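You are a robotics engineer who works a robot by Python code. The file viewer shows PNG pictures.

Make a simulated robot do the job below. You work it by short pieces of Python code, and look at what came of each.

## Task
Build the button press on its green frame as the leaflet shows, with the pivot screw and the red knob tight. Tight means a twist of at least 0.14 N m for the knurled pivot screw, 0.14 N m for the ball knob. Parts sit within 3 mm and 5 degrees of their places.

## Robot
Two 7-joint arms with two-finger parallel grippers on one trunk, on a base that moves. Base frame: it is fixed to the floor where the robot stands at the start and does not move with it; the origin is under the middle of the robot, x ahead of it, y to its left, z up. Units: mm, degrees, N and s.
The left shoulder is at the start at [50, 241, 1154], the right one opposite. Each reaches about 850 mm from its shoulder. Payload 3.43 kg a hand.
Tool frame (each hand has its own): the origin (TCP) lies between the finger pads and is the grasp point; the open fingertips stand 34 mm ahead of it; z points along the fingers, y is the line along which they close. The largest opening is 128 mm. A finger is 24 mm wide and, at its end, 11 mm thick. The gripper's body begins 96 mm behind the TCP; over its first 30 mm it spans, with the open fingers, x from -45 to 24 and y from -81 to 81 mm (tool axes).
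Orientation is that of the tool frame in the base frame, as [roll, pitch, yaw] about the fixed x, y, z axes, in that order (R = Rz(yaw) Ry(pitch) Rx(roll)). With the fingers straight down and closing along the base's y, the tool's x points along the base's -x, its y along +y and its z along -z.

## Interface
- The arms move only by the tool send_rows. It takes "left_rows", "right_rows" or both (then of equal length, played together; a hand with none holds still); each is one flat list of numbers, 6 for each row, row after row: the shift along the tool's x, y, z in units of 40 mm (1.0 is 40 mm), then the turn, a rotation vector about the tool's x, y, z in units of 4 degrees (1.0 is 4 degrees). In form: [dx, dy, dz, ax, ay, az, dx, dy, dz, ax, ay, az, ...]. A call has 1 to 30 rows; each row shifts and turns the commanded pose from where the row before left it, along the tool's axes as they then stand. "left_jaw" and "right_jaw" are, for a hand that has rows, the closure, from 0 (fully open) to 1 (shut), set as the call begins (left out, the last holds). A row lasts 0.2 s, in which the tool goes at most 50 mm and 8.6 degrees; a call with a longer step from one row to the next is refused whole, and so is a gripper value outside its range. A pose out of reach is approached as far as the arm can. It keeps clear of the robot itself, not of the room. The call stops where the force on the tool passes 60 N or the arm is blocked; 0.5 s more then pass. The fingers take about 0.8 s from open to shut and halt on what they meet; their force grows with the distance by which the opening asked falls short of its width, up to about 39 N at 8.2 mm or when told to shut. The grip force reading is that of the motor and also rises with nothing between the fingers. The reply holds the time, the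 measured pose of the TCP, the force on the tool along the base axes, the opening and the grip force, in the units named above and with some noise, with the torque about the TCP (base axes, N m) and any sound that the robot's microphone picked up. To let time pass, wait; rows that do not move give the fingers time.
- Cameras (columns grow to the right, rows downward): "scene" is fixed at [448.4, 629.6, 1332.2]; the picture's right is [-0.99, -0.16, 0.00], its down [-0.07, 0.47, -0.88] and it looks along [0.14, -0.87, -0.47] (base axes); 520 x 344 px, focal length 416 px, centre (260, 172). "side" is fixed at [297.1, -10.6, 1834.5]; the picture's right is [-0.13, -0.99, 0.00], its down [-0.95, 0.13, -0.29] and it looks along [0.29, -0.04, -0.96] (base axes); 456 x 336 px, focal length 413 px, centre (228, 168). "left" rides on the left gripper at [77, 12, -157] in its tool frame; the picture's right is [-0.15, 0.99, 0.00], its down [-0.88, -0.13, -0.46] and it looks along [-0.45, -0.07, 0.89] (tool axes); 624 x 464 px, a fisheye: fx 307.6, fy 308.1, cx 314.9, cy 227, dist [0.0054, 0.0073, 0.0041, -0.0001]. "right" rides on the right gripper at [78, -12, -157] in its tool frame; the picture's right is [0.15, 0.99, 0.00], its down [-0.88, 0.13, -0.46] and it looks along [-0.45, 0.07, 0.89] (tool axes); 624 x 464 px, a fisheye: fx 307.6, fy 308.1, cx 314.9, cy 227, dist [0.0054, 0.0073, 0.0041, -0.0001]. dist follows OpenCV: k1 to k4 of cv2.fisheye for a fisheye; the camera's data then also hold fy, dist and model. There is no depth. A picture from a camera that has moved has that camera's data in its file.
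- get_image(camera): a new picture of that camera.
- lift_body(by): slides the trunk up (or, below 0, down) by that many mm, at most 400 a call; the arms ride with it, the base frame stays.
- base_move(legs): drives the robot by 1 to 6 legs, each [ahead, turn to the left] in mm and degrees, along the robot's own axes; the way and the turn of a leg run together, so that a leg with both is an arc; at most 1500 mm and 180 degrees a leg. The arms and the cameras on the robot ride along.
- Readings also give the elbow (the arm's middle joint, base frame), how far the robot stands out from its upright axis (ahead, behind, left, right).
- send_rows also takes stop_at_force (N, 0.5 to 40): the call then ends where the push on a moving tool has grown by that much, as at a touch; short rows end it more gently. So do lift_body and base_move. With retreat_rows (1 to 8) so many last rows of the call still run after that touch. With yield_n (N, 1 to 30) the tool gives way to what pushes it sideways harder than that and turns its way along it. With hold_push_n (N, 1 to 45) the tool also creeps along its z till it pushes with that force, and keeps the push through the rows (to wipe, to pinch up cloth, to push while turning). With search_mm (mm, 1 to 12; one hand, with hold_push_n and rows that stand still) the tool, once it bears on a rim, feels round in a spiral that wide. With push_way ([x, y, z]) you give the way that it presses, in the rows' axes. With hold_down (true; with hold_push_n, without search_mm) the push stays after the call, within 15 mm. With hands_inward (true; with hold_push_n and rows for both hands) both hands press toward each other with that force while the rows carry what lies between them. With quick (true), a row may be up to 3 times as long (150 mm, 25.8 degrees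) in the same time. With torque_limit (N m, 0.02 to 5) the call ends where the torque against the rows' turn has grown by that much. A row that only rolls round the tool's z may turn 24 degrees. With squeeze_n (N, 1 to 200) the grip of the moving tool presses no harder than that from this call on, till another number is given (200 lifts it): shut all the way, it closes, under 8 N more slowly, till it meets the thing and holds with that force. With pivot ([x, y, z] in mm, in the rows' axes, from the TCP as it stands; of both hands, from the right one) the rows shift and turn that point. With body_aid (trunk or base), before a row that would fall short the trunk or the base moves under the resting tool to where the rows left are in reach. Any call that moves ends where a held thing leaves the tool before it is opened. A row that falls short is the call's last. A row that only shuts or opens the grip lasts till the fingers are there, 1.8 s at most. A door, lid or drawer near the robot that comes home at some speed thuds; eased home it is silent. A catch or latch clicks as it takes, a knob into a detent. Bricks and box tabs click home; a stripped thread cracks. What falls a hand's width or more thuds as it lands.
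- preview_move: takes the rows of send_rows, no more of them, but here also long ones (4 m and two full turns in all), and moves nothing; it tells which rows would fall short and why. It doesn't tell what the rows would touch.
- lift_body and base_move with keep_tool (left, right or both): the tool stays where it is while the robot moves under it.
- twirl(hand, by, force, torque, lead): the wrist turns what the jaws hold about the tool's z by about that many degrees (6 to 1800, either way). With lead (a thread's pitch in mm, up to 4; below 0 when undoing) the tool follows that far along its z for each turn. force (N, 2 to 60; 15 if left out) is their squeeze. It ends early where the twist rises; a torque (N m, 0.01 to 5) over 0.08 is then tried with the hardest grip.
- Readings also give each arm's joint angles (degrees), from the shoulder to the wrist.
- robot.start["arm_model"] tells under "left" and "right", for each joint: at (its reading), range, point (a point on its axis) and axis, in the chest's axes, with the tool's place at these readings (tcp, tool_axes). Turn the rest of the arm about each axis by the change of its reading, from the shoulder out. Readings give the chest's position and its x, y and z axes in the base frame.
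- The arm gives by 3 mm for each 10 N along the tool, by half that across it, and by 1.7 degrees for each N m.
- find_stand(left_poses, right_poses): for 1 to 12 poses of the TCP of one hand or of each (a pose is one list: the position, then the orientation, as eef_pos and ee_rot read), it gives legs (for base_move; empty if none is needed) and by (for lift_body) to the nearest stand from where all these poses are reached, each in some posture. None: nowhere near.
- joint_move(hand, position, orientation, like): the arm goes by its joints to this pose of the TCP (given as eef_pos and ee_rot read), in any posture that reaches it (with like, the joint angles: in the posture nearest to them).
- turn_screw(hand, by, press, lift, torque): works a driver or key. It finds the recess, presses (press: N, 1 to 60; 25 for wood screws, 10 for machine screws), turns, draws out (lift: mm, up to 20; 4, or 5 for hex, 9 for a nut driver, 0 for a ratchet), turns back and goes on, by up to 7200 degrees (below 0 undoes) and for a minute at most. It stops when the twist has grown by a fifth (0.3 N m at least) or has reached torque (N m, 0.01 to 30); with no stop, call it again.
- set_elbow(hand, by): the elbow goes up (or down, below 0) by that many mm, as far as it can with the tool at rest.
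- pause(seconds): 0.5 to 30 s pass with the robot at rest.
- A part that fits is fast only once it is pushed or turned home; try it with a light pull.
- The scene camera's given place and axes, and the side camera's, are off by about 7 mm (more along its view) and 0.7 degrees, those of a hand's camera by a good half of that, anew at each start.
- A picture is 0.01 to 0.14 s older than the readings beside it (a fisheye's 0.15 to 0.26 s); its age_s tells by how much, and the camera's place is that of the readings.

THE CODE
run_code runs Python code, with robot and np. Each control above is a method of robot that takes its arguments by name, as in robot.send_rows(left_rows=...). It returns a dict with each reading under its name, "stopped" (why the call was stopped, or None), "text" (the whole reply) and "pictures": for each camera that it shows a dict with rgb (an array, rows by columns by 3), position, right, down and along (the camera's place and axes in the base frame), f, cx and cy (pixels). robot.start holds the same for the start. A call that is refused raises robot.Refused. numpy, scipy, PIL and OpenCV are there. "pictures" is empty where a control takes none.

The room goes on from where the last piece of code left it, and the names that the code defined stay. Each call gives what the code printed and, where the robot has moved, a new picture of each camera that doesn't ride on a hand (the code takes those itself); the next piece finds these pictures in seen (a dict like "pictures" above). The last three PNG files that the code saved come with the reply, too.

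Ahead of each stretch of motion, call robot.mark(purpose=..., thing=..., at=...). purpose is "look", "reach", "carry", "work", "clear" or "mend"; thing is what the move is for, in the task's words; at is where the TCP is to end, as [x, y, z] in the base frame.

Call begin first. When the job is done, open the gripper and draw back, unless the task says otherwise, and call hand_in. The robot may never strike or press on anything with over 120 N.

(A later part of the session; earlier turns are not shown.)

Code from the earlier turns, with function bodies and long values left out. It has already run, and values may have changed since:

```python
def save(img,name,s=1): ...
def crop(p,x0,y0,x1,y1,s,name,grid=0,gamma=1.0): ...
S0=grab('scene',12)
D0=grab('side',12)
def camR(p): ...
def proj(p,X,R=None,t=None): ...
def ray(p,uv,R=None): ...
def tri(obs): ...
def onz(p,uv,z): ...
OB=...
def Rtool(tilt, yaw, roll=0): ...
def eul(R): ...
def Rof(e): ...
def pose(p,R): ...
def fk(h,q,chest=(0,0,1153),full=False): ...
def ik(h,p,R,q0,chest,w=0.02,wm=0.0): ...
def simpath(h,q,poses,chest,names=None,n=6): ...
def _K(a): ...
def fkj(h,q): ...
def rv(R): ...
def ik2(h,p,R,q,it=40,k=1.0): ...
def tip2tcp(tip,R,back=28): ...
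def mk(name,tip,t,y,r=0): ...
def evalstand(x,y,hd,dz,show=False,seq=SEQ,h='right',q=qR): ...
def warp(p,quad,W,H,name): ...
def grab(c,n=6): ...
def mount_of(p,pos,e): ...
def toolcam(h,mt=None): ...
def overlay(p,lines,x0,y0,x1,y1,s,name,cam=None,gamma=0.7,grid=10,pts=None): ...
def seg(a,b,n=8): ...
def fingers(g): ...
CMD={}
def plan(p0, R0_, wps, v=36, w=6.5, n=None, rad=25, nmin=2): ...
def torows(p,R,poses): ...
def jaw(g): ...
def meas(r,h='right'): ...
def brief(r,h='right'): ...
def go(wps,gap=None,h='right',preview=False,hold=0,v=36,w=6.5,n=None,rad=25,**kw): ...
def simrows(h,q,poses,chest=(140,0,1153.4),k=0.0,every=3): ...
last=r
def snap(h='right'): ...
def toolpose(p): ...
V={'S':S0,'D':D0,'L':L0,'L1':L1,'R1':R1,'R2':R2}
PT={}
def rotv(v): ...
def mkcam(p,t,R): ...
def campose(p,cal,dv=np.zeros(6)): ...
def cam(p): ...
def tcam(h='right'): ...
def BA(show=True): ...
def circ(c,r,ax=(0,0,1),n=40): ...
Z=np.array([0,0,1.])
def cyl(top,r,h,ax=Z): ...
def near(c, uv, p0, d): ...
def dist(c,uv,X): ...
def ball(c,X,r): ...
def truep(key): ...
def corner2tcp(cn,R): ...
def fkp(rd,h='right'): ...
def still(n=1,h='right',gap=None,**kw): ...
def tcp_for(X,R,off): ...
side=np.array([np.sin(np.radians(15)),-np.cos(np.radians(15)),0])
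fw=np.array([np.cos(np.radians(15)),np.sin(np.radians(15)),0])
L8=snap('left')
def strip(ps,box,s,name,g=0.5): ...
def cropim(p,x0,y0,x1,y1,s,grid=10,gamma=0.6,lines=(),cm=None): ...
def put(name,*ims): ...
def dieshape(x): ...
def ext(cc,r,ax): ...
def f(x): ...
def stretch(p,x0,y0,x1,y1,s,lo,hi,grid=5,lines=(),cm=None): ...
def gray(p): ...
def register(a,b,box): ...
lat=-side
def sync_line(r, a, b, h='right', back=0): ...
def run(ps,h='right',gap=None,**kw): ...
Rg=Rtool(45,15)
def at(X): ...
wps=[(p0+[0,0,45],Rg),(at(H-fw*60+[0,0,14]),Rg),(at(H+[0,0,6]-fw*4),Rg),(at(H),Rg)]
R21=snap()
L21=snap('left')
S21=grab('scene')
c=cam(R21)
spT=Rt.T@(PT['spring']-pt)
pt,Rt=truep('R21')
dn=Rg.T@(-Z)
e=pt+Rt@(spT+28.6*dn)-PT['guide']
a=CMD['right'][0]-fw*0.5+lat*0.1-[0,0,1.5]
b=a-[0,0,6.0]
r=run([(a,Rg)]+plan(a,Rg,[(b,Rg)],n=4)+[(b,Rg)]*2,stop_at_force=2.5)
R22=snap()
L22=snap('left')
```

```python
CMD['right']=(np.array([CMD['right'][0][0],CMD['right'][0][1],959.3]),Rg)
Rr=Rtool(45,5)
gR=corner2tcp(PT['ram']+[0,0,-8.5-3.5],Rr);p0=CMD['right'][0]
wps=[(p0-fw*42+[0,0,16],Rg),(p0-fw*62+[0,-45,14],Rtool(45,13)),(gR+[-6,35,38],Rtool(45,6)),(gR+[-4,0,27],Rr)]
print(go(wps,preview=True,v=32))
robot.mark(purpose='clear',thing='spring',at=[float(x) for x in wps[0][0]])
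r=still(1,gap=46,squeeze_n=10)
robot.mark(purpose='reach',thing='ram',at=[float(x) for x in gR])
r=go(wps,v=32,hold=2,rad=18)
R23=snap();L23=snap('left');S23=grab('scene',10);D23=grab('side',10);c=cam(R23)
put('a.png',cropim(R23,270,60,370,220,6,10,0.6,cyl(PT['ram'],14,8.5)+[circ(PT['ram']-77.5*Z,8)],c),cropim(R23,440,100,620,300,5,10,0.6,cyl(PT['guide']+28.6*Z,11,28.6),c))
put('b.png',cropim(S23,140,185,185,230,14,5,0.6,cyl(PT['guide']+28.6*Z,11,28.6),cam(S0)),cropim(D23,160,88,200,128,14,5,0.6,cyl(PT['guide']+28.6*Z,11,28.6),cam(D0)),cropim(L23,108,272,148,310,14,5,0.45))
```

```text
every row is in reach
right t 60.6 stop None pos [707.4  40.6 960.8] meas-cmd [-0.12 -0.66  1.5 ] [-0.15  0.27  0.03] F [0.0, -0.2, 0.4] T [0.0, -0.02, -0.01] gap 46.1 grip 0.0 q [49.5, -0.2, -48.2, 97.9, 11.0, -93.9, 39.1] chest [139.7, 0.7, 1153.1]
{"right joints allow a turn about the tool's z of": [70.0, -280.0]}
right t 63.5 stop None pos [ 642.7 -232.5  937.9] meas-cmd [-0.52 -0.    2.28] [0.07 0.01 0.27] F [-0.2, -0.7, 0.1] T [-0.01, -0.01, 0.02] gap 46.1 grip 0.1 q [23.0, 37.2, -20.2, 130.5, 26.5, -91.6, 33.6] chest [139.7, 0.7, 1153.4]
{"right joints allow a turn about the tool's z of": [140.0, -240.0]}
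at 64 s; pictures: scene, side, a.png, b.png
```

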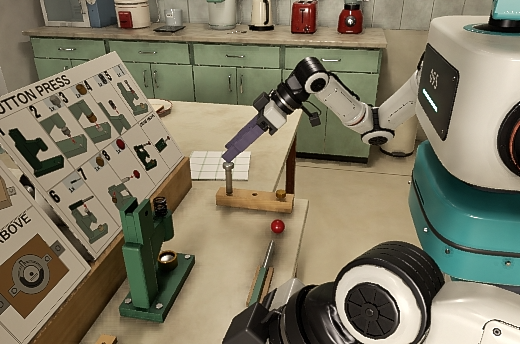

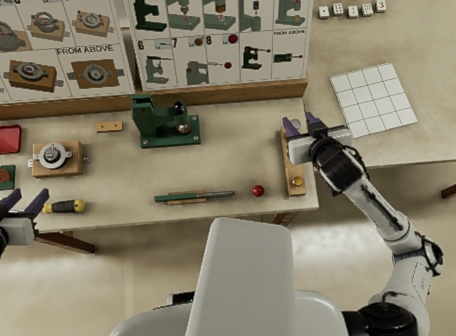

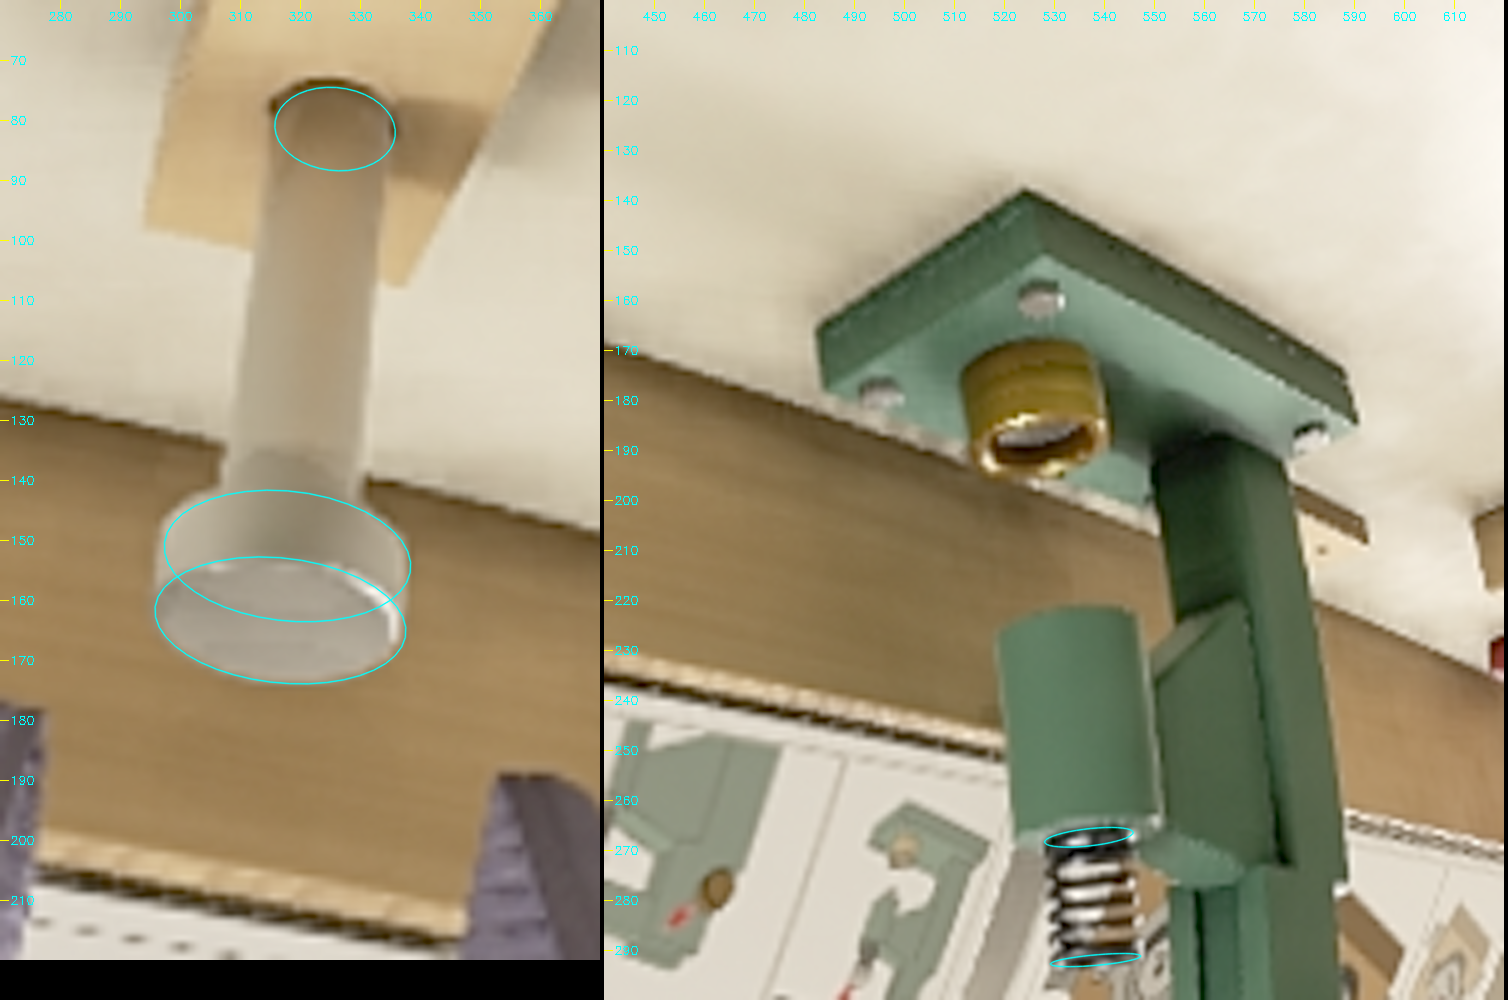

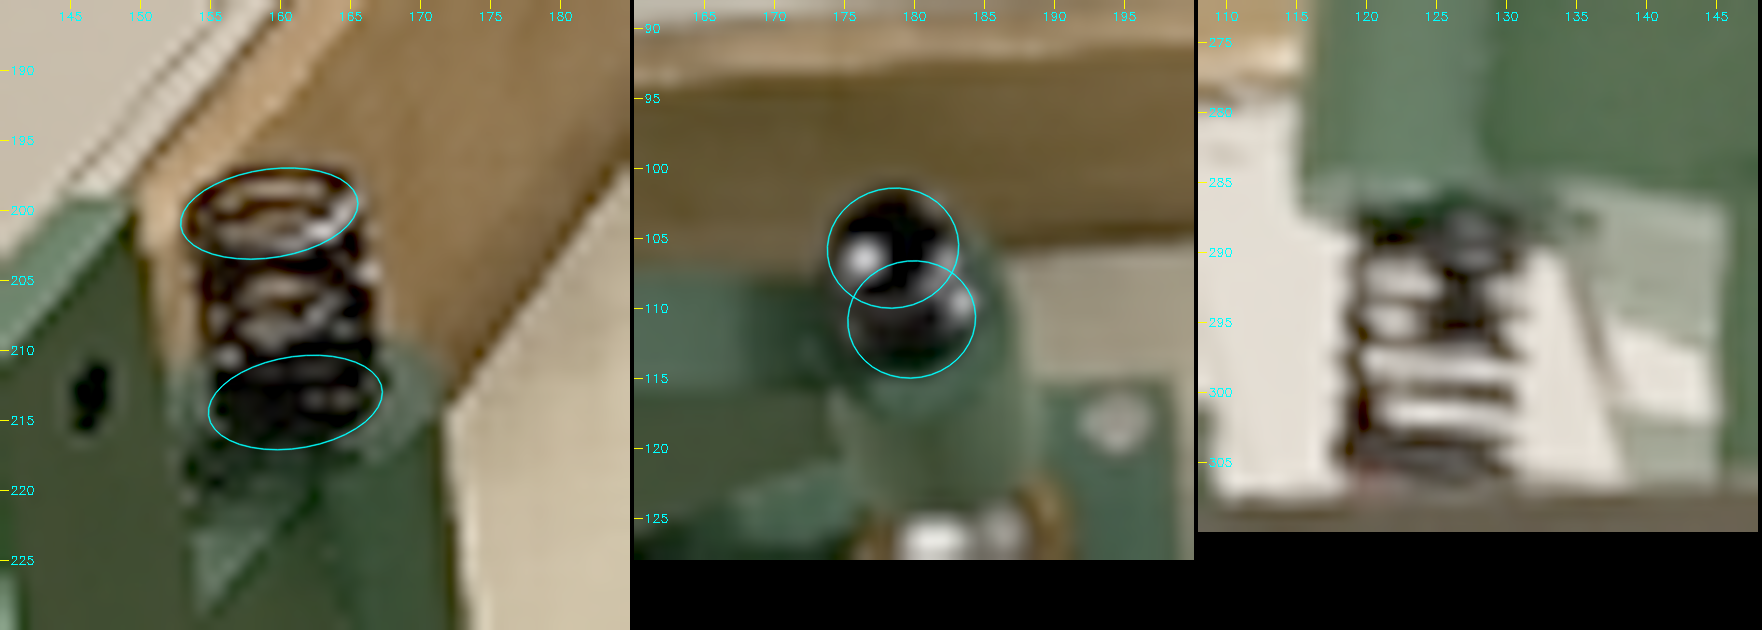

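```python
V['R23']=R23;R23['wc']=0;OB['R23']=dict(ram=(316.5,163.4),bNR=(527.3,160.6),bFR=(495.3,179.6),bNL=(581.3,188),cNR=(528.2,150.4),cNL=(590.7,184.3),sleeve4=(527,189));BA(False)
pt,Rt=truep('R23');off=pt-CMD['right'][0];print(off,PT['ram'],PT['guide'])
CMD['right']=(CMD['right'][0]+[0,0,1.0],Rr);off=off-[0,0,1.0]
gR=corner2tcp(PT['ram']+[0,0,-8.5-3.5],Rr)-off
r=go([(gR,Rr)],v=14,hold=2,gap=42)
R24=snap();c=cam(R24)
put('a.png',cropim(R24,270,70,370,230,6,10,0.6,cyl(PT['ram'],14,8.5)+[circ(PT['ram']-77.5*Z,8)],c),cropim(R24,440,120,620,320,5,10,0.6,cyl(PT['guide']+28.6*Z,11,28.6),c))
```

```text
[-0.37 -0.13  2.13] [ 662.89 -231.11  888.12] [722.64  45.35 919.55]
right t 65.5 stop None pos [ 648.1 -231.2  908.7] meas-cmd [0.34 1.14 1.19] [-0.   0.   0.2] F [0.1, -0.1, 0.2] T [0.03, 0.0, 0.0] gap 43.4 grip 0.1 q [19.4, 37.0, -21.5, 128.1, 23.3, -86.3, 33.2] chest [139.7, 0.7, 1153.4]
{"right joints allow a turn about the tool's z of": [110.0, -240.0]}
at 66 s; pictures: scene, side, a.png
```

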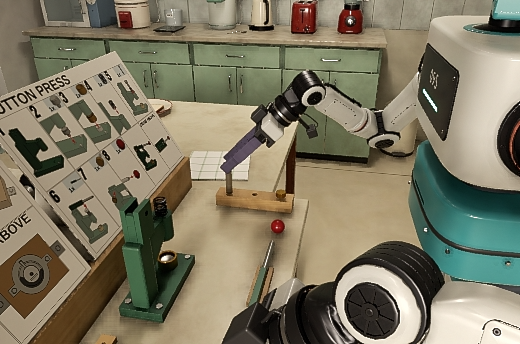

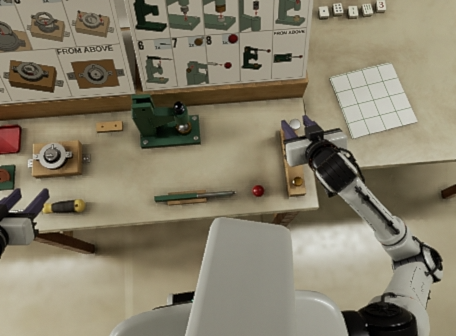

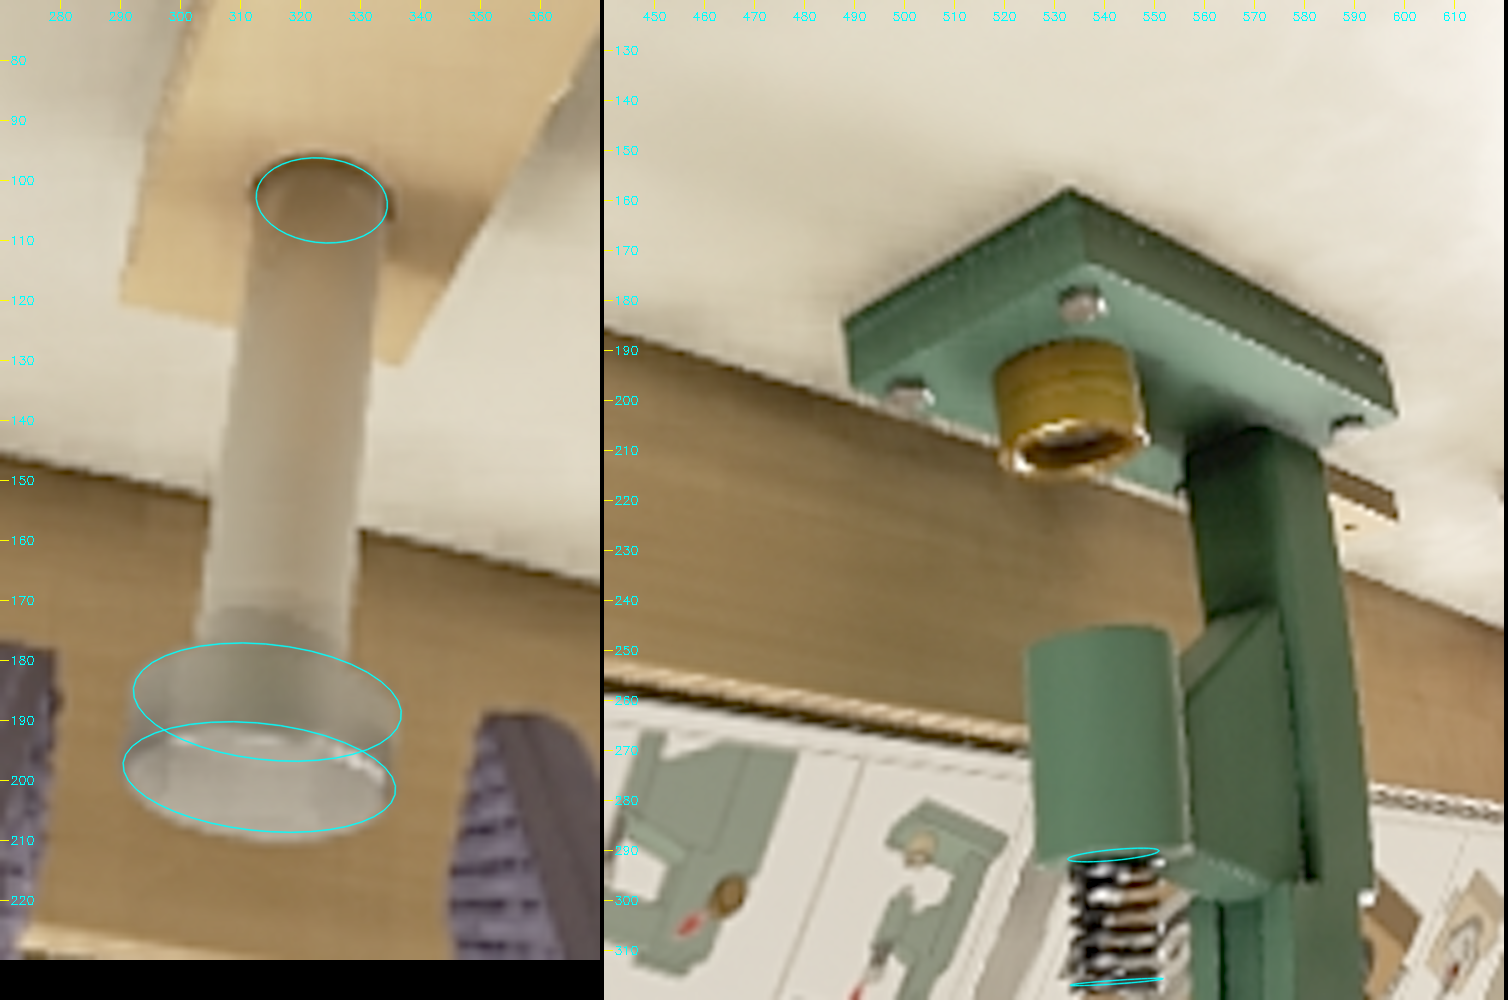

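```python
print(last['time_s'],last['right_finger_gap'],CMD['right'][0])
V['R24']=R24;OB['R24']=dict(ram=(313,200.8),bNR=(535.3,181.6),bFR=(501.3,200),cNR=(536.3,171.8),cNL=(598.7,203),sleeve4=(533.5,209.6));BA(False)
pt,Rt=truep('R24');rmT=Rt.T@(PT['ram']-pt);print(rmT,pt-CMD['right'][0],PT['ram'])
r=still(2,gap=0,squeeze_n=35)
R25=snap();print('head shift',register(R24,R25,(297,168,331,214)),'frame shift',register(R24,R25,(490,150,600,300)))
put('a.png',cropim(R25,270,70,370,230,6,10,0.6,cyl(PT['ram'],14,8.5)+[circ(PT['ram']-77.5*Z,8)],cam(R24)))
Rp=Rtool(45,15);rmT[1]=0
def at(X): return tcp_for(X,Rp,rmT)-np.array([0,0,0.8])
p0=CMD['right'][0];H=PT['guide']+[0,0,28.6+107+9]
wps=[(p0+[0,0,48],Rr),(p0+[4,25,130],Rtool(45,6)),(at(H+side*60+[0,0,12]),Rtool(45,13)),(at(H),Rp)]
print(at(H),go(wps,preview=True,v=28,rad=14))
```

```text
65.5 43.4 [ 647.76 -232.34  907.51]
[ 3.71 -0.33 24.78] [0.29 0.23 0.86] [ 662.92 -231.1   888.23]
right t 66.7 stop None pos [ 648.1 -231.3  908.8] meas-cmd [0.34 1.04 1.29] [0.  0.  0.1] F [0.2, -0.6, -0.2] T [-0.01, 0.01, 0.0] gap 26.8 grip 34.3 q [19.4, 37.0, -21.5, 128.1, 23.3, -86.3, 33.2] chest [139.7, 0.7, 1153.4]
{"right joints allow a turn about the tool's z of": [110.0, -240.0]}
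head shift [1.08 0.32] frame shift [ 0.13 -0.1 ]
[ 708.28   41.51 1083.51] every row is in reach
at 67 s; pictures: scene, side, a.png
```

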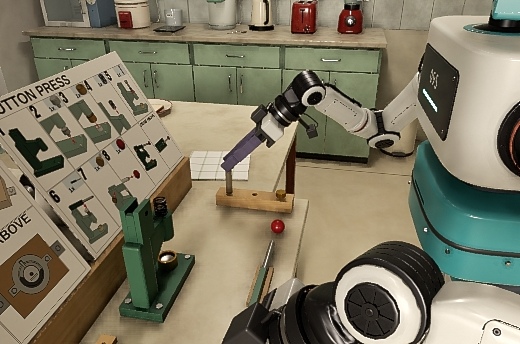

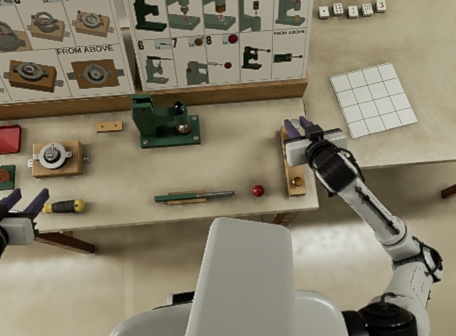

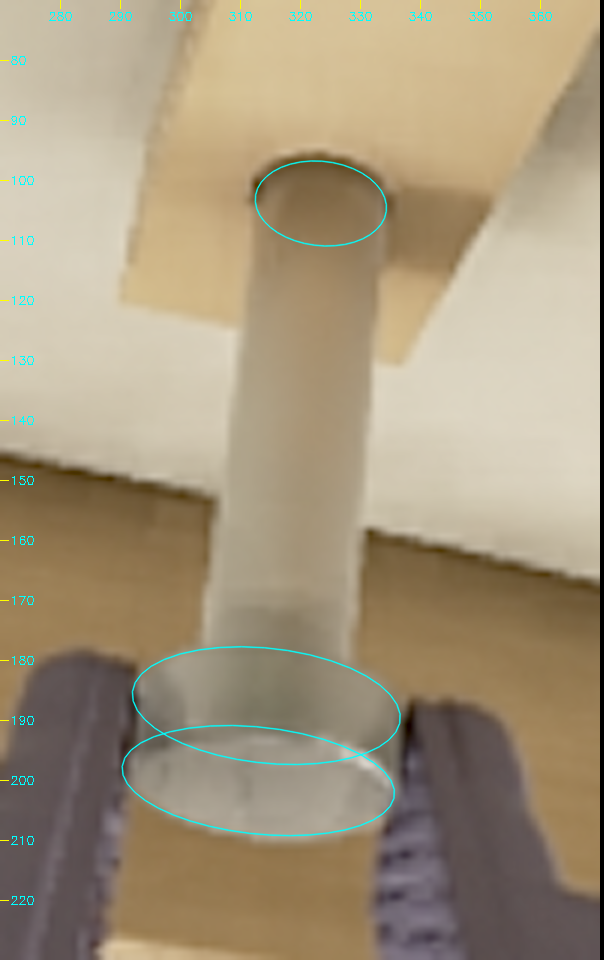

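```python
robot.mark(purpose='carry',thing='ram',at=[float(x) for x in at(PT['guide']+[0,0,28.6+8.5])])
r=go(wps,v=26,hold=2,rad=14)
R26=snap();L26=snap('left');S26=grab('scene',10);D26=grab('side',10);c=cam(R26);pt,Rt=R26['tp'];dn=Rr.T@(-Z)
Ls=cyl(pt+Rt@rmT,14,8.5)+[circ(pt+Rt@(rmT+dn*100),8)]+cyl(PT['guide']+28.6*Z,11,28.6)
put('a.png',cropim(R26,285,20,375,220,5,10,0.6,Ls,c),cropim(R26,300,30,360,100,12,5,0.5),cropim(S26,135,135,185,225,10,10,0.6,Ls,cam(S0)))
print(r.get('right_mean force'))
```

```text
right t 70.8 stop None pos [ 708.4   41.1 1084.3] meas-cmd [ 0.12 -0.41  0.79] [ 0.02  0.21 -0.03] F [-0.1, 1.6, -1.7] T [0.0, 0.06, 0.03] gap 26.8 grip 33.7 q [73.2, 2.5, -52.1, 95.0, 31.8, -101.2, 48.2] chest [139.9, 0.7, 1152.9]
{"right joints allow a turn about the tool's z of": [100.0, -250.0]}
[0.11, 0.43, -1.75]
at 71 s; pictures: scene, side, a.png
```

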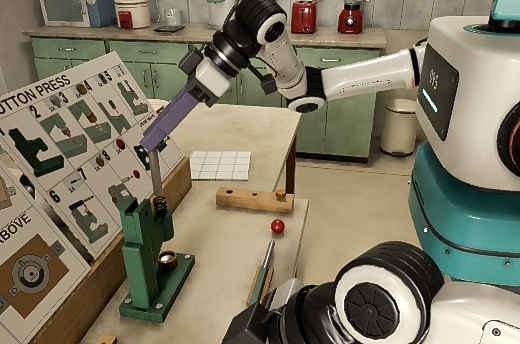

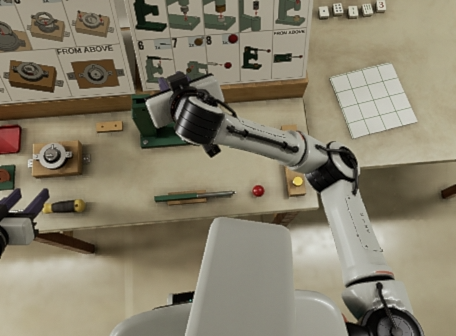

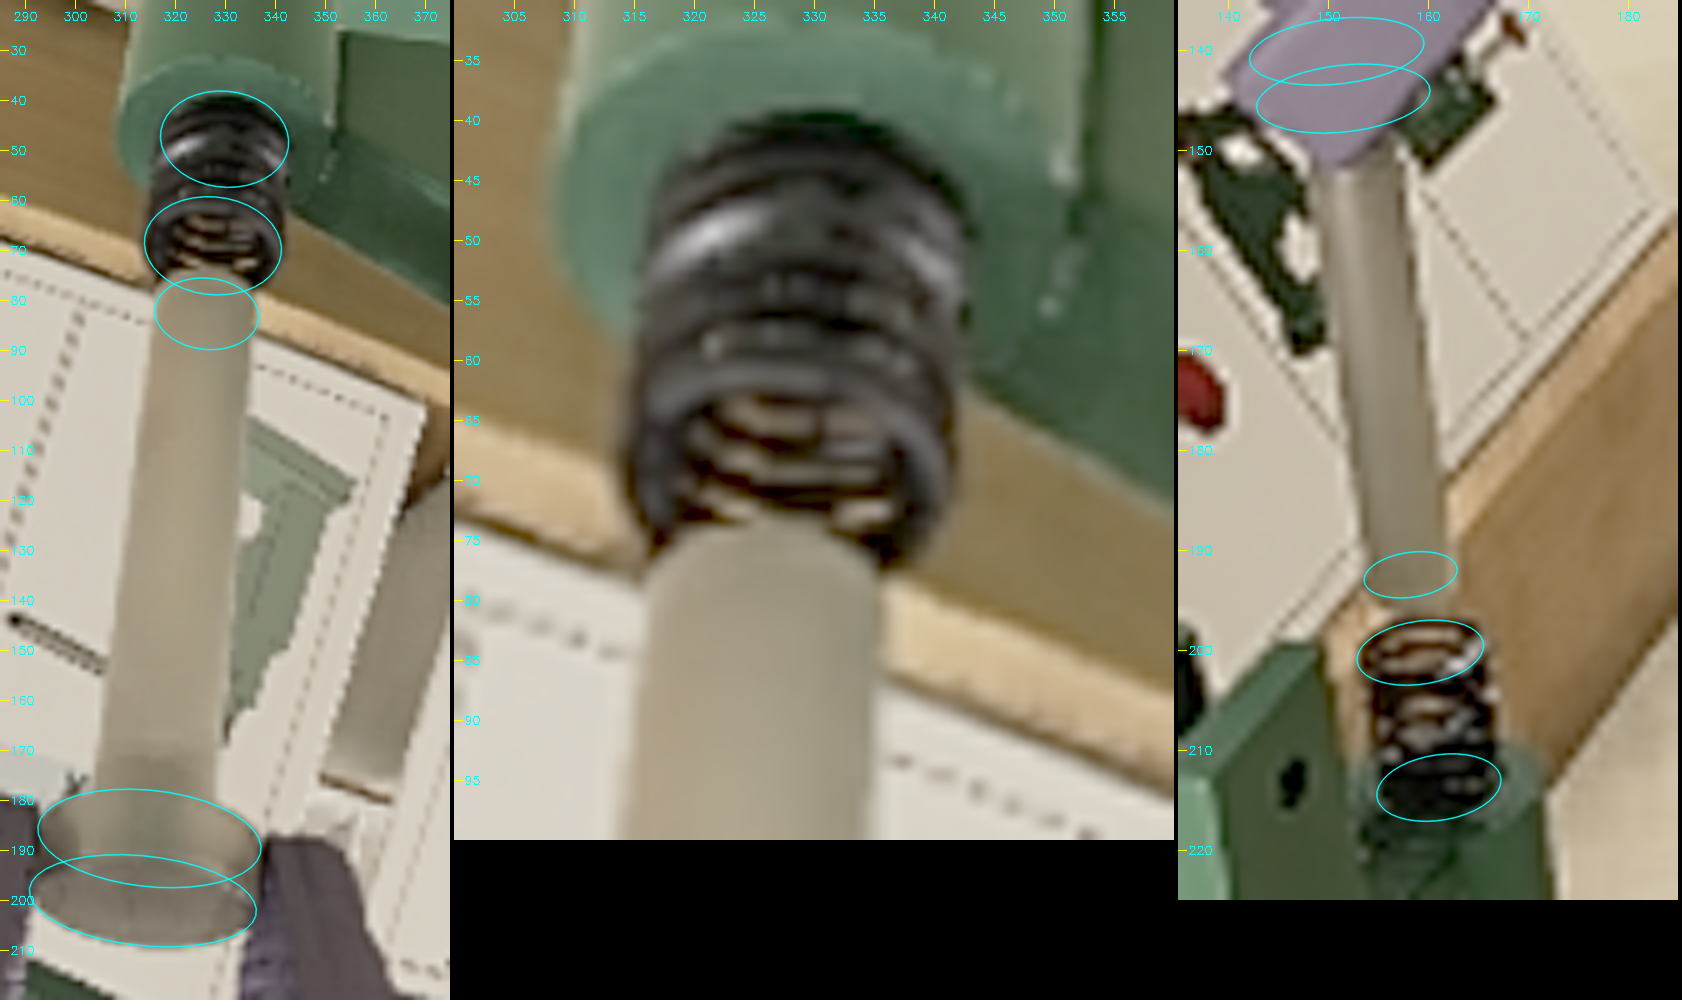

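```python
def edge(p,row,u0,u1,ch=None,n=1):
    g=p['rgb'][row-n:row+n+1].astype(float).mean(0); g=g if ch is None else g[:,ch:ch+1]
    d=np.linalg.norm(np.diff(g[u0:u1+1],axis=0),axis=1); i=int(np.argmax(d)); lo=max(i-1,0);w=d[lo:i+2]**2
    return u0+1+(np.arange(lo,lo+len(w))@w)/w.sum()
put('a.png',cropim(R26,290,0,460,150,8,10,0.5))
c=cam(R26);cs=cam(S0);pt,Rt=R26['tp']
def axis_u(cm,P0,ax,v):
    uv=proj(cm,np.array([P0+ax*s for s in np.linspace(-20,140,161)]));o=np.argsort(uv[:,1]);return np.interp(v,uv[o,1],uv[o,0])
top=pt+Rt@rmT;ax=Rt@dn
for v in(86,92,100,140,160):
    u=axis_u(c,top,ax,v+.5);a=edge(R26,v,int(u-15),int(u-7));b=edge(R26,v,int(u+7),int(u+15));print('hand',v,round(a,2),round(b,2),'centre-model %.2f'%((a+b)/2-u))
for v in(156,162,168,174,180,186,190):
    u=axis_u(cs,top,ax,v+.5);a=edge(S26,v,int(u-7),int(u-2));b=edge(S26,v,int(u+2),int(u+8));print('scene',v,round(a,2),round(b,2),'centre-model %.2f'%((a+b)/2-u))
print('model top - guide',top-PT['guide'],'tip',top+103*ax-PT['guide'])
g=gray(S0)[208:219,153:169];w=np.clip(35-g,0,None);print('bore in scene',(w.sum(0)@(np.arange(153,169)+.5))/w.sum(),(w.sum(1)@(np.arange(208,219)+.5))/w.sum(),proj(cs,PT['guide']))
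```

```text
hand 86 315.14 339.78 centre-model 1.51
hand 92 314.76 335.12 centre-model -0.34
hand 100 313.47 334.84 centre-model -0.25
hand 140 308.06 331.97 centre-model -0.01
hand 160 305.38 330.27 centre-model -0.03
scene 156 147.28 157.98 centre-model -0.59
scene 162 148.16 158.98 centre-model -0.50
scene 168 150.01 160.01 centre-model 0.10
scene 174 150.99 160.58 centre-model 0.04
scene 180 152.0 161.18 centre-model -0.00
scene 186 153.01 162.0 centre-model 0.07
scene 190 153.44 162.71 centre-model 0.07
model top - guide [  0.07   0.03 144.69] tip [-0.25  0.13 41.69]
bore in scene 161.18855787071706 213.96107970341802 [[161.11 213.71]]
at 71 s; pictures: a.png
```

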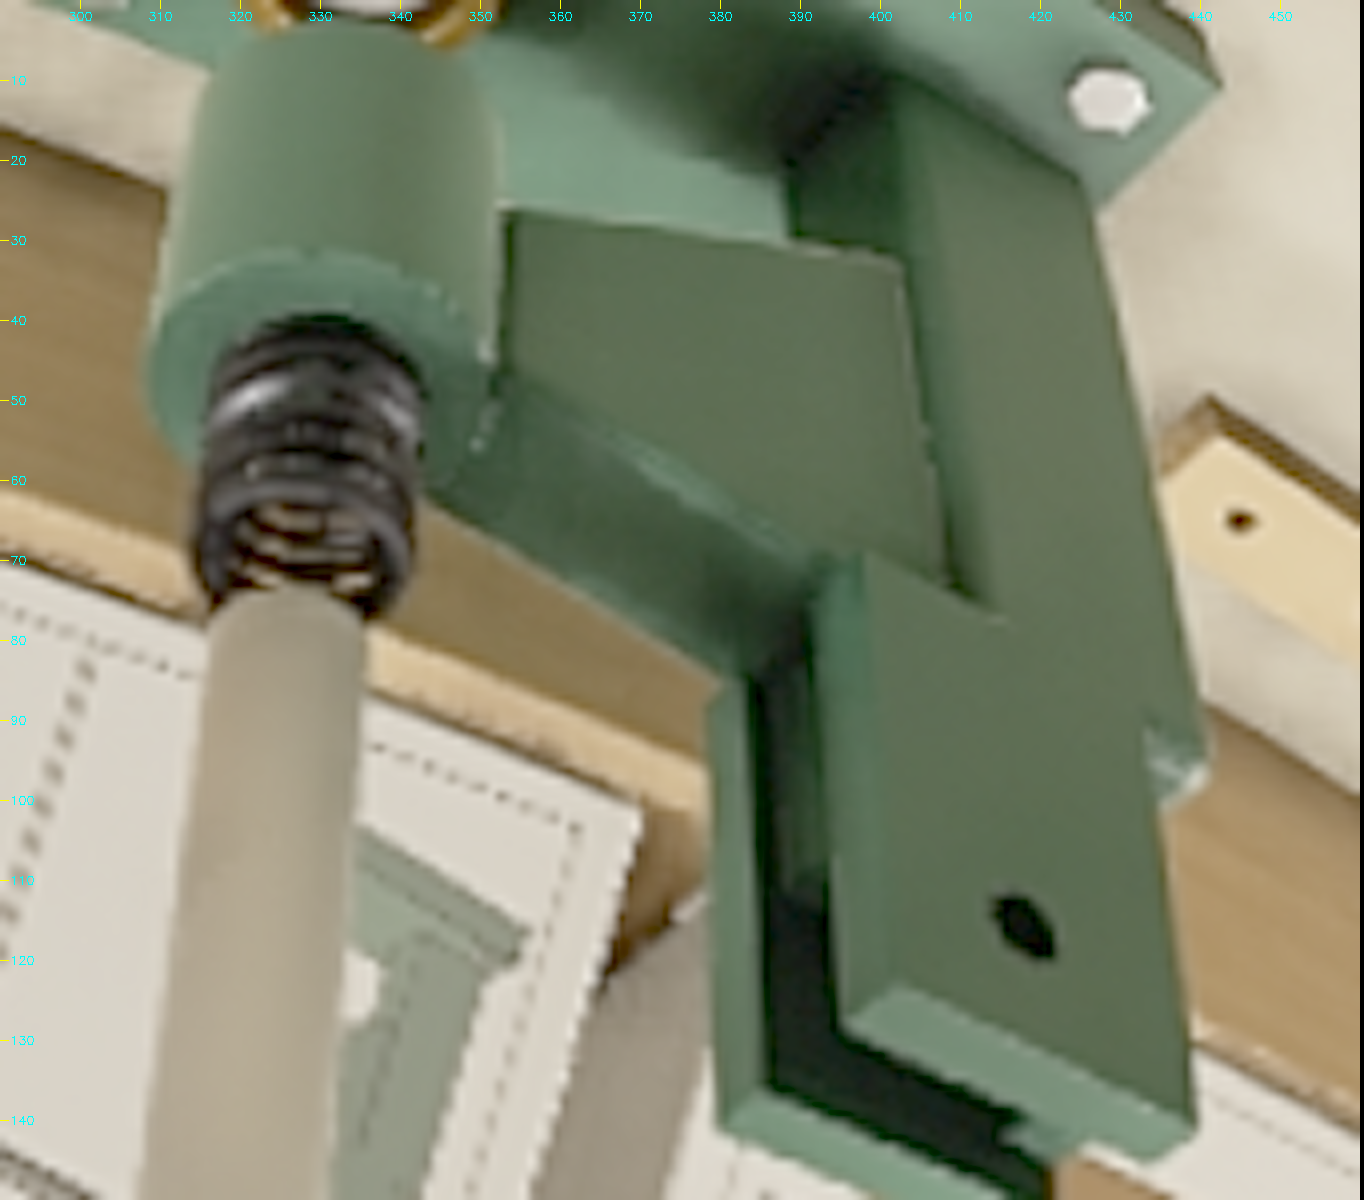

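```python
V['R26']=R26;OB['R26']=dict(guide=(330.1,47.6),piv=(417.8,116),fk1=(401,123.2),fk2=(439.5,140.3),fk3=(394.6,128.6),fk4=(385.7,135.6),fk5=(379.8,141.5),fk6=(433.5,145.3),bNL=(428.6,12.6),cNL=(442.7,10.5))
OB['S'].update(fk3=(145.6,199),fk4=(136.9,198.3),fk5=(133.7,197.4),fk6=(133.3,212.4))
a=CMD['right'][0]+fw*0.15+lat*0.35-[0,0,3];b=a-[0,0,106]
ps=[(a,Rp)]+[(a+(b-a)*k/22,Rp) for k in range(1,23)]
r=run(ps,stop_at_force=3.5)
if r['stopped']: sync_line(r,a,b)
print('sank',a[2]-CMD['right'][0][2])
R27=snap();L27=snap('left');S27=grab('scene',10)
put('a.png',cropim(R27,270,40,370,230,5,10,0.6),cropim(L27,100,230,160,312,11,10,0.5),cropim(S27,135,165,195,255,10,10,0.6))
```

```text
right t 76.2 stop stopped in row 23 (right hand): the force on the tool changed by as much as was asked; the commanded pose now lies on the row's line, as far along as the tool got pos [708.6  42.8 979.1] meas-cmd [0.27 0.92 4.59] [ 0.23 -0.04  0.01] F [0.1, -0.3, -0.7] T [-0.02, -0.01, 0.0] gap 26.8 grip 34.2 q [61.7, 6.7, -59.4, 97.9, 24.0, -91.4, 51.4] chest [139.7, 0.7, 1153.6]
{"right joints allow a turn about the tool's z of": [120.0, -280.0], 'stopped in row 23 (right hand)': "the force on the tool changed by as much as was asked; the commanded pose now lies on the row's line, as far along as the tool got"}
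sank 101.40725183047937
at 76 s; pictures: scene, side, a.png
```

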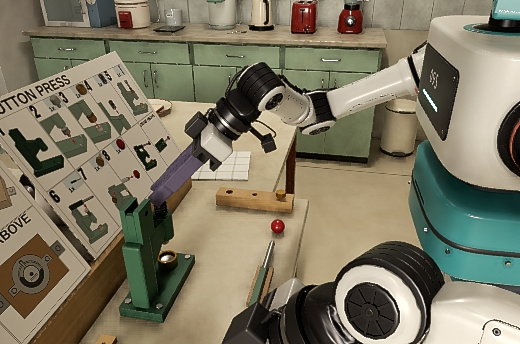

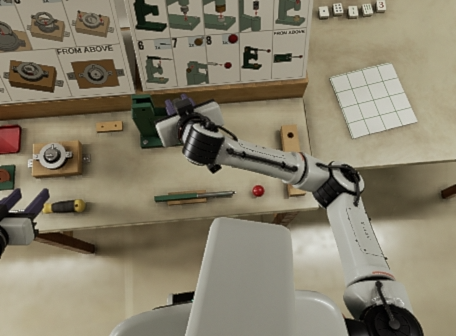

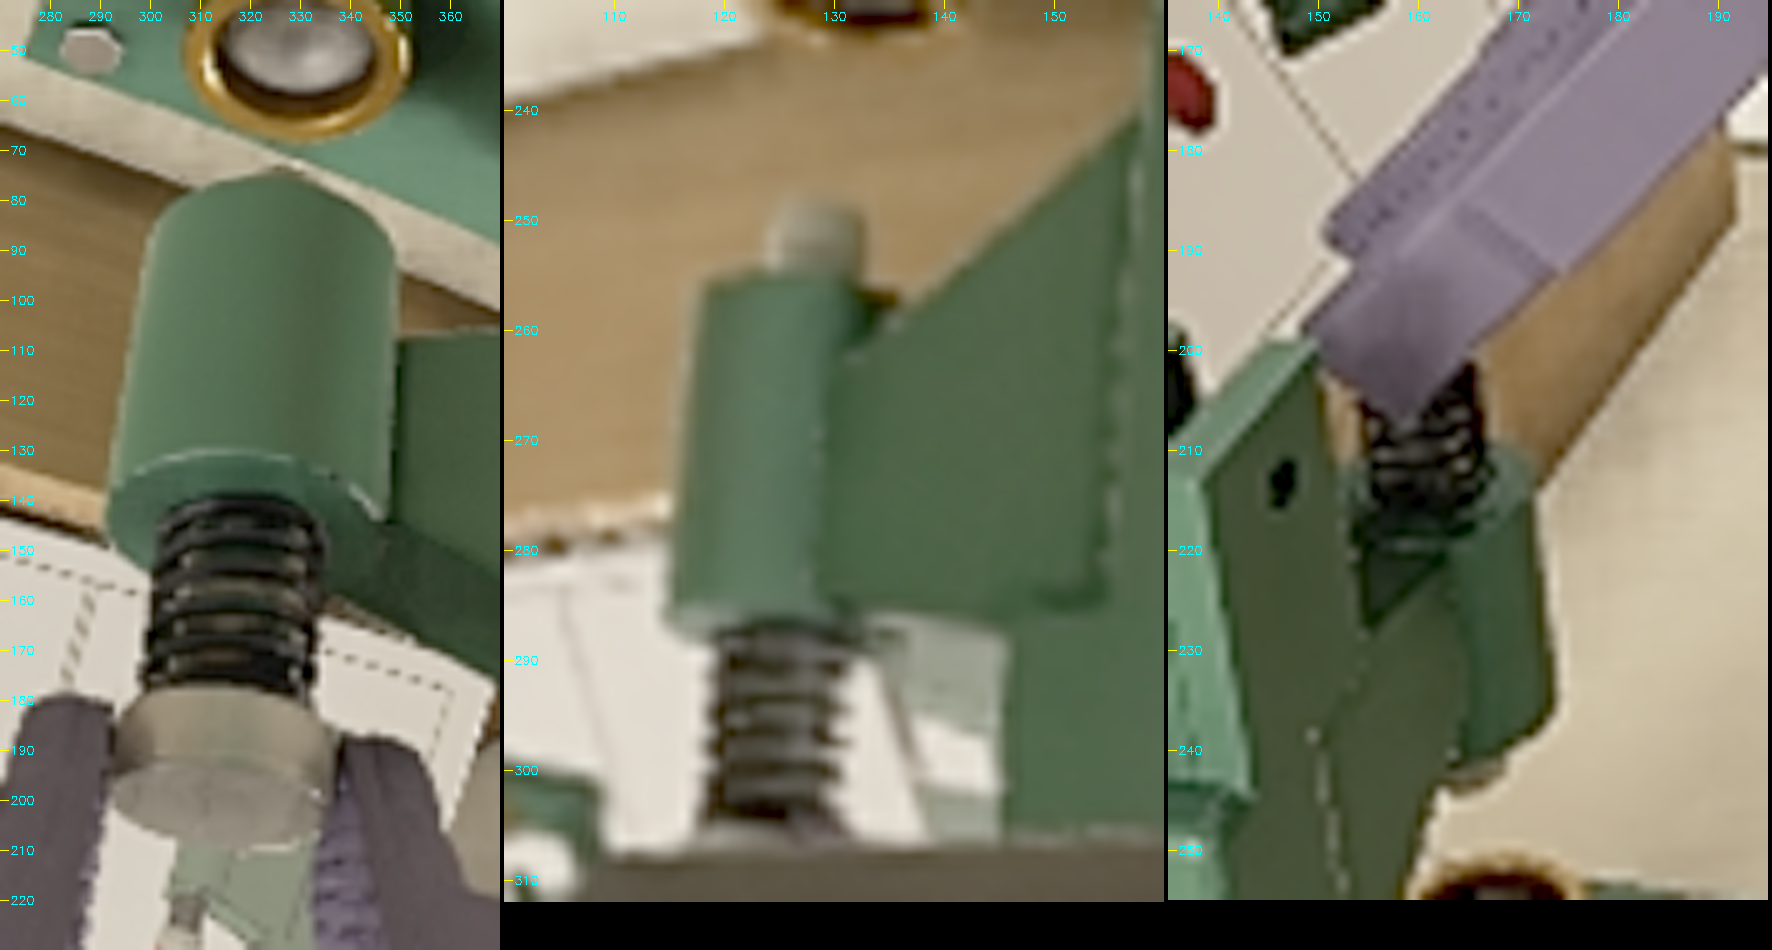

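```python
put('a.png',cropim(R27,365,160,465,290,9,10,0.45),cropim(S0,112,190,158,250,16,5,0.55))
BA(False)
ks=('piv','fk1','fk2','fk3','fk4','fk5','fk6','cNR','cNL','bNR','bNL','guide');print({k:PT[k] for k in ks})
for a_,b_ in(('cNR','cNL'),('bNR','bNL'),('fk1','fk2'),('lA','lC'),('lB','lD')):
    d=PT[b_]-PT[a_];print(a_,b_,np.degrees(np.arctan2(d[0],d[1])).round(2),np.linalg.norm(d).round(1))
d=(PT['lC']+PT['lD'])/2-PT['tip'];print('tip-rear',np.degrees(np.arctan2(d[0],d[1])),d)
p0=CMD['right'][0];q0=last['right_joint angles']
for t,y in((0,-93),(-15,-93),(20,87),(0,87)):
    R_=Rtool(t,y);g=np.array([538,58,800.])-R_[:,2]*28;pl_=np.array([721,53,1010.])-R_[:,2]*28
    ps=plan(p0,Rp,[(p0-fw*40+[0,0,20],Rp),(g+[0,0,60],R_),(g,R_),(g+[0,0,100],R_),(pl_,R_)],v=80,w=15)
    print(t,y,robot.preview_move(right_rows=torows(p0,Rp,ps))['text']);simrows('right',q0,ps,k=0.3,every=3)
```

```text
{'piv': array([711.26, 122.77, 972.61]), 'fk1': array([710.96, 105.77, 987.64]), 'fk2': array([712.75, 146.11, 987.41]), 'fk3': array([719.08, 104.54, 988.32]), 'fk4': array([732.83, 104.75, 987.18]), 'fk5': array([739.75, 103.48, 989.1 ]), 'fk6': array([720.5 , 145.7 , 988.02]), 'cNR': array([681.02,   8.14, 799.99]), 'cNL': array([689.18, 166.04, 800.02]), 'bNR': array([692.63,  18.53, 803.93]), 'bNL': array([699.45, 151.76, 804.09]), 'guide': array([722.71,  45.36, 919.5 ])}
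cNR cNL 2.96 158.1
bNR bNL 2.93 133.4
fk1 fk2 2.54 40.4
lA lC 2.93 108.5
lB lD 3.26 109.2
tip-rear 3.0768805381636835 [ 11.08 206.16  10.52]
0 -93 right hand would fall short: row 15 (row 15: the arm would meet the robot's body; short by 20.0 mm and 0.0 degrees; no clear posture reaches the last pose from here; it does with the base 100.0 mm ahead and 0.0 to the left; it does with the tool turned by [10.0, -11.0, 0.0] degrees about the base axes; with body_aid the robot looks for a place from which the rows are in reach)
0 e0.0 m20 [ 62.   8. -60. 102.  25. -95.  53.] elb [ 468. -265. 1017.] wr [ 531.   -5. 1154.]
3 e12.0 m0 [  58.   -4.  -58.  100.   20. -115.   85.] elb [ 458. -204. 1000.] wr [ 498.   46. 1161.]
6 e52.9 m0 [  60.   -8.  -59.   91.   38. -115.  134.] elb [ 459. -183. 1009.] wr [ 520.   75. 1151.]
9 e0.0 m4 [  54.   -2.  -64.   88.   50. -111.  167.] elb [ 446. -212.  979.] wr [ 538.   58. 1074.]
12 e0.0 m3 [  84.  -10.  -58.   55.   65. -112.  150.] elb [ 492. -173. 1131.] wr [ 659.   55. 1236.]
14 e52.6 m0 [ 102.  -23.  -59.    2.   64. -101.  123.] elb [ 460. -104. 1223.] wr [ 734.    6. 1278.]
-15 -93 every row is in reach
0 e0.0 m20 [ 62.   8. -60. 102.  25. -95.  53.] elb [ 468. -265. 1017.] wr [ 531.   -6. 1154.]
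3 e0.0 m0 [  56.   -2.  -54.  102.   23. -115.   84.] elb [ 454. -213.  992.] wr [ 508.   25. 1167.]
6 e32.7 m0 [  52.   -4.  -50.   98.   36. -115.  127.] elb [ 441. -202.  974.] wr [ 528.   25. 1152.]
9 e0.0 m6 [  39.    1.  -48.  100.   41. -109.  156.] elb [ 395. -232.  920.] wr [ 534.  -10. 1067.]
12 e0.0 m2 [  70.   -5.  -41.   70.   56. -113.  149.] elb [ 485. -203. 1064.] wr [ 654.  -14. 1227.]
14 e0.0 m9 [  85.  -10.  -41.   42.   57. -106.  136.] elb [ 493. -175. 1143.] wr [ 717.  -15. 1265.]
20 87 every row is in reach
0 e0.0 m20 [ 62.   8. -60. 102.  25. -95.  53.] elb [ 468. -266. 1017.] wr [ 531.   -6. 1154.]
3 e0.0 m26 [ 61.  17. -61. 112.  49. -89.  26.] elb [ 458. -317. 1015.] wr [ 513.  -49. 1142.]
6 e0.0 m32 [ 59.  17. -72. 103.  66. -83.  -9.] elb [ 453. -316. 1005.] wr [ 533.  -32. 1063.]
9 e0.0 m22 [ 81.   9. -63.  75.  83. -93. -24.] elb [ 497. -271. 1114.] wr [ 651.  -35. 1219.]
11 e0.0 m21 [ 90.   0. -64.  48.  85. -94. -40.] elb [ 500. -224. 1164.] wr [ 716.  -37. 1258.]
0 87 right hand would fall short: row 13 (row 13: the arm would meet the robot's body; short by 18.0 mm and 0.0 degrees; no clear posture reaches the last pose from here; it does with the base 100.0 mm ahead and 0.0 to the left; it does with the tool turned by [-1.0, -15.0, 0.0] degrees about the base axes; with body_aid the robot looks for a place from which the rows are in reach)
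0 e0.0 m20 [ 62.   8. -60. 102.  25. -95.  53.] elb [ 468. -265. 1017.] wr [ 532.   -5. 1154.]
3 e0.0 m16 [ 65.  10. -62. 105.  48. -99.  30.] elb [ 474. -280. 1033.] wr [ 522.  -13. 1162.]
6 e0.0 m11 [  70.    3.  -73.   91.   69. -104.   -1.] elb [ 484. -236. 1054.] wr [ 538.   51. 1128.]
9 e0.0 m8 [  81.   -1.  -70.   77.   76. -107.  -12.] elb [ 497. -217. 1112.] wr [ 591.   57. 1196.]
12 e51.3 m0 [ 102.  -23.  -71.    2.   77. -101.  -57.] elb [ 460. -102. 1220.] wr [ 734.    7. 1277.]
at 76 s; pictures: scene, side, a.png
```

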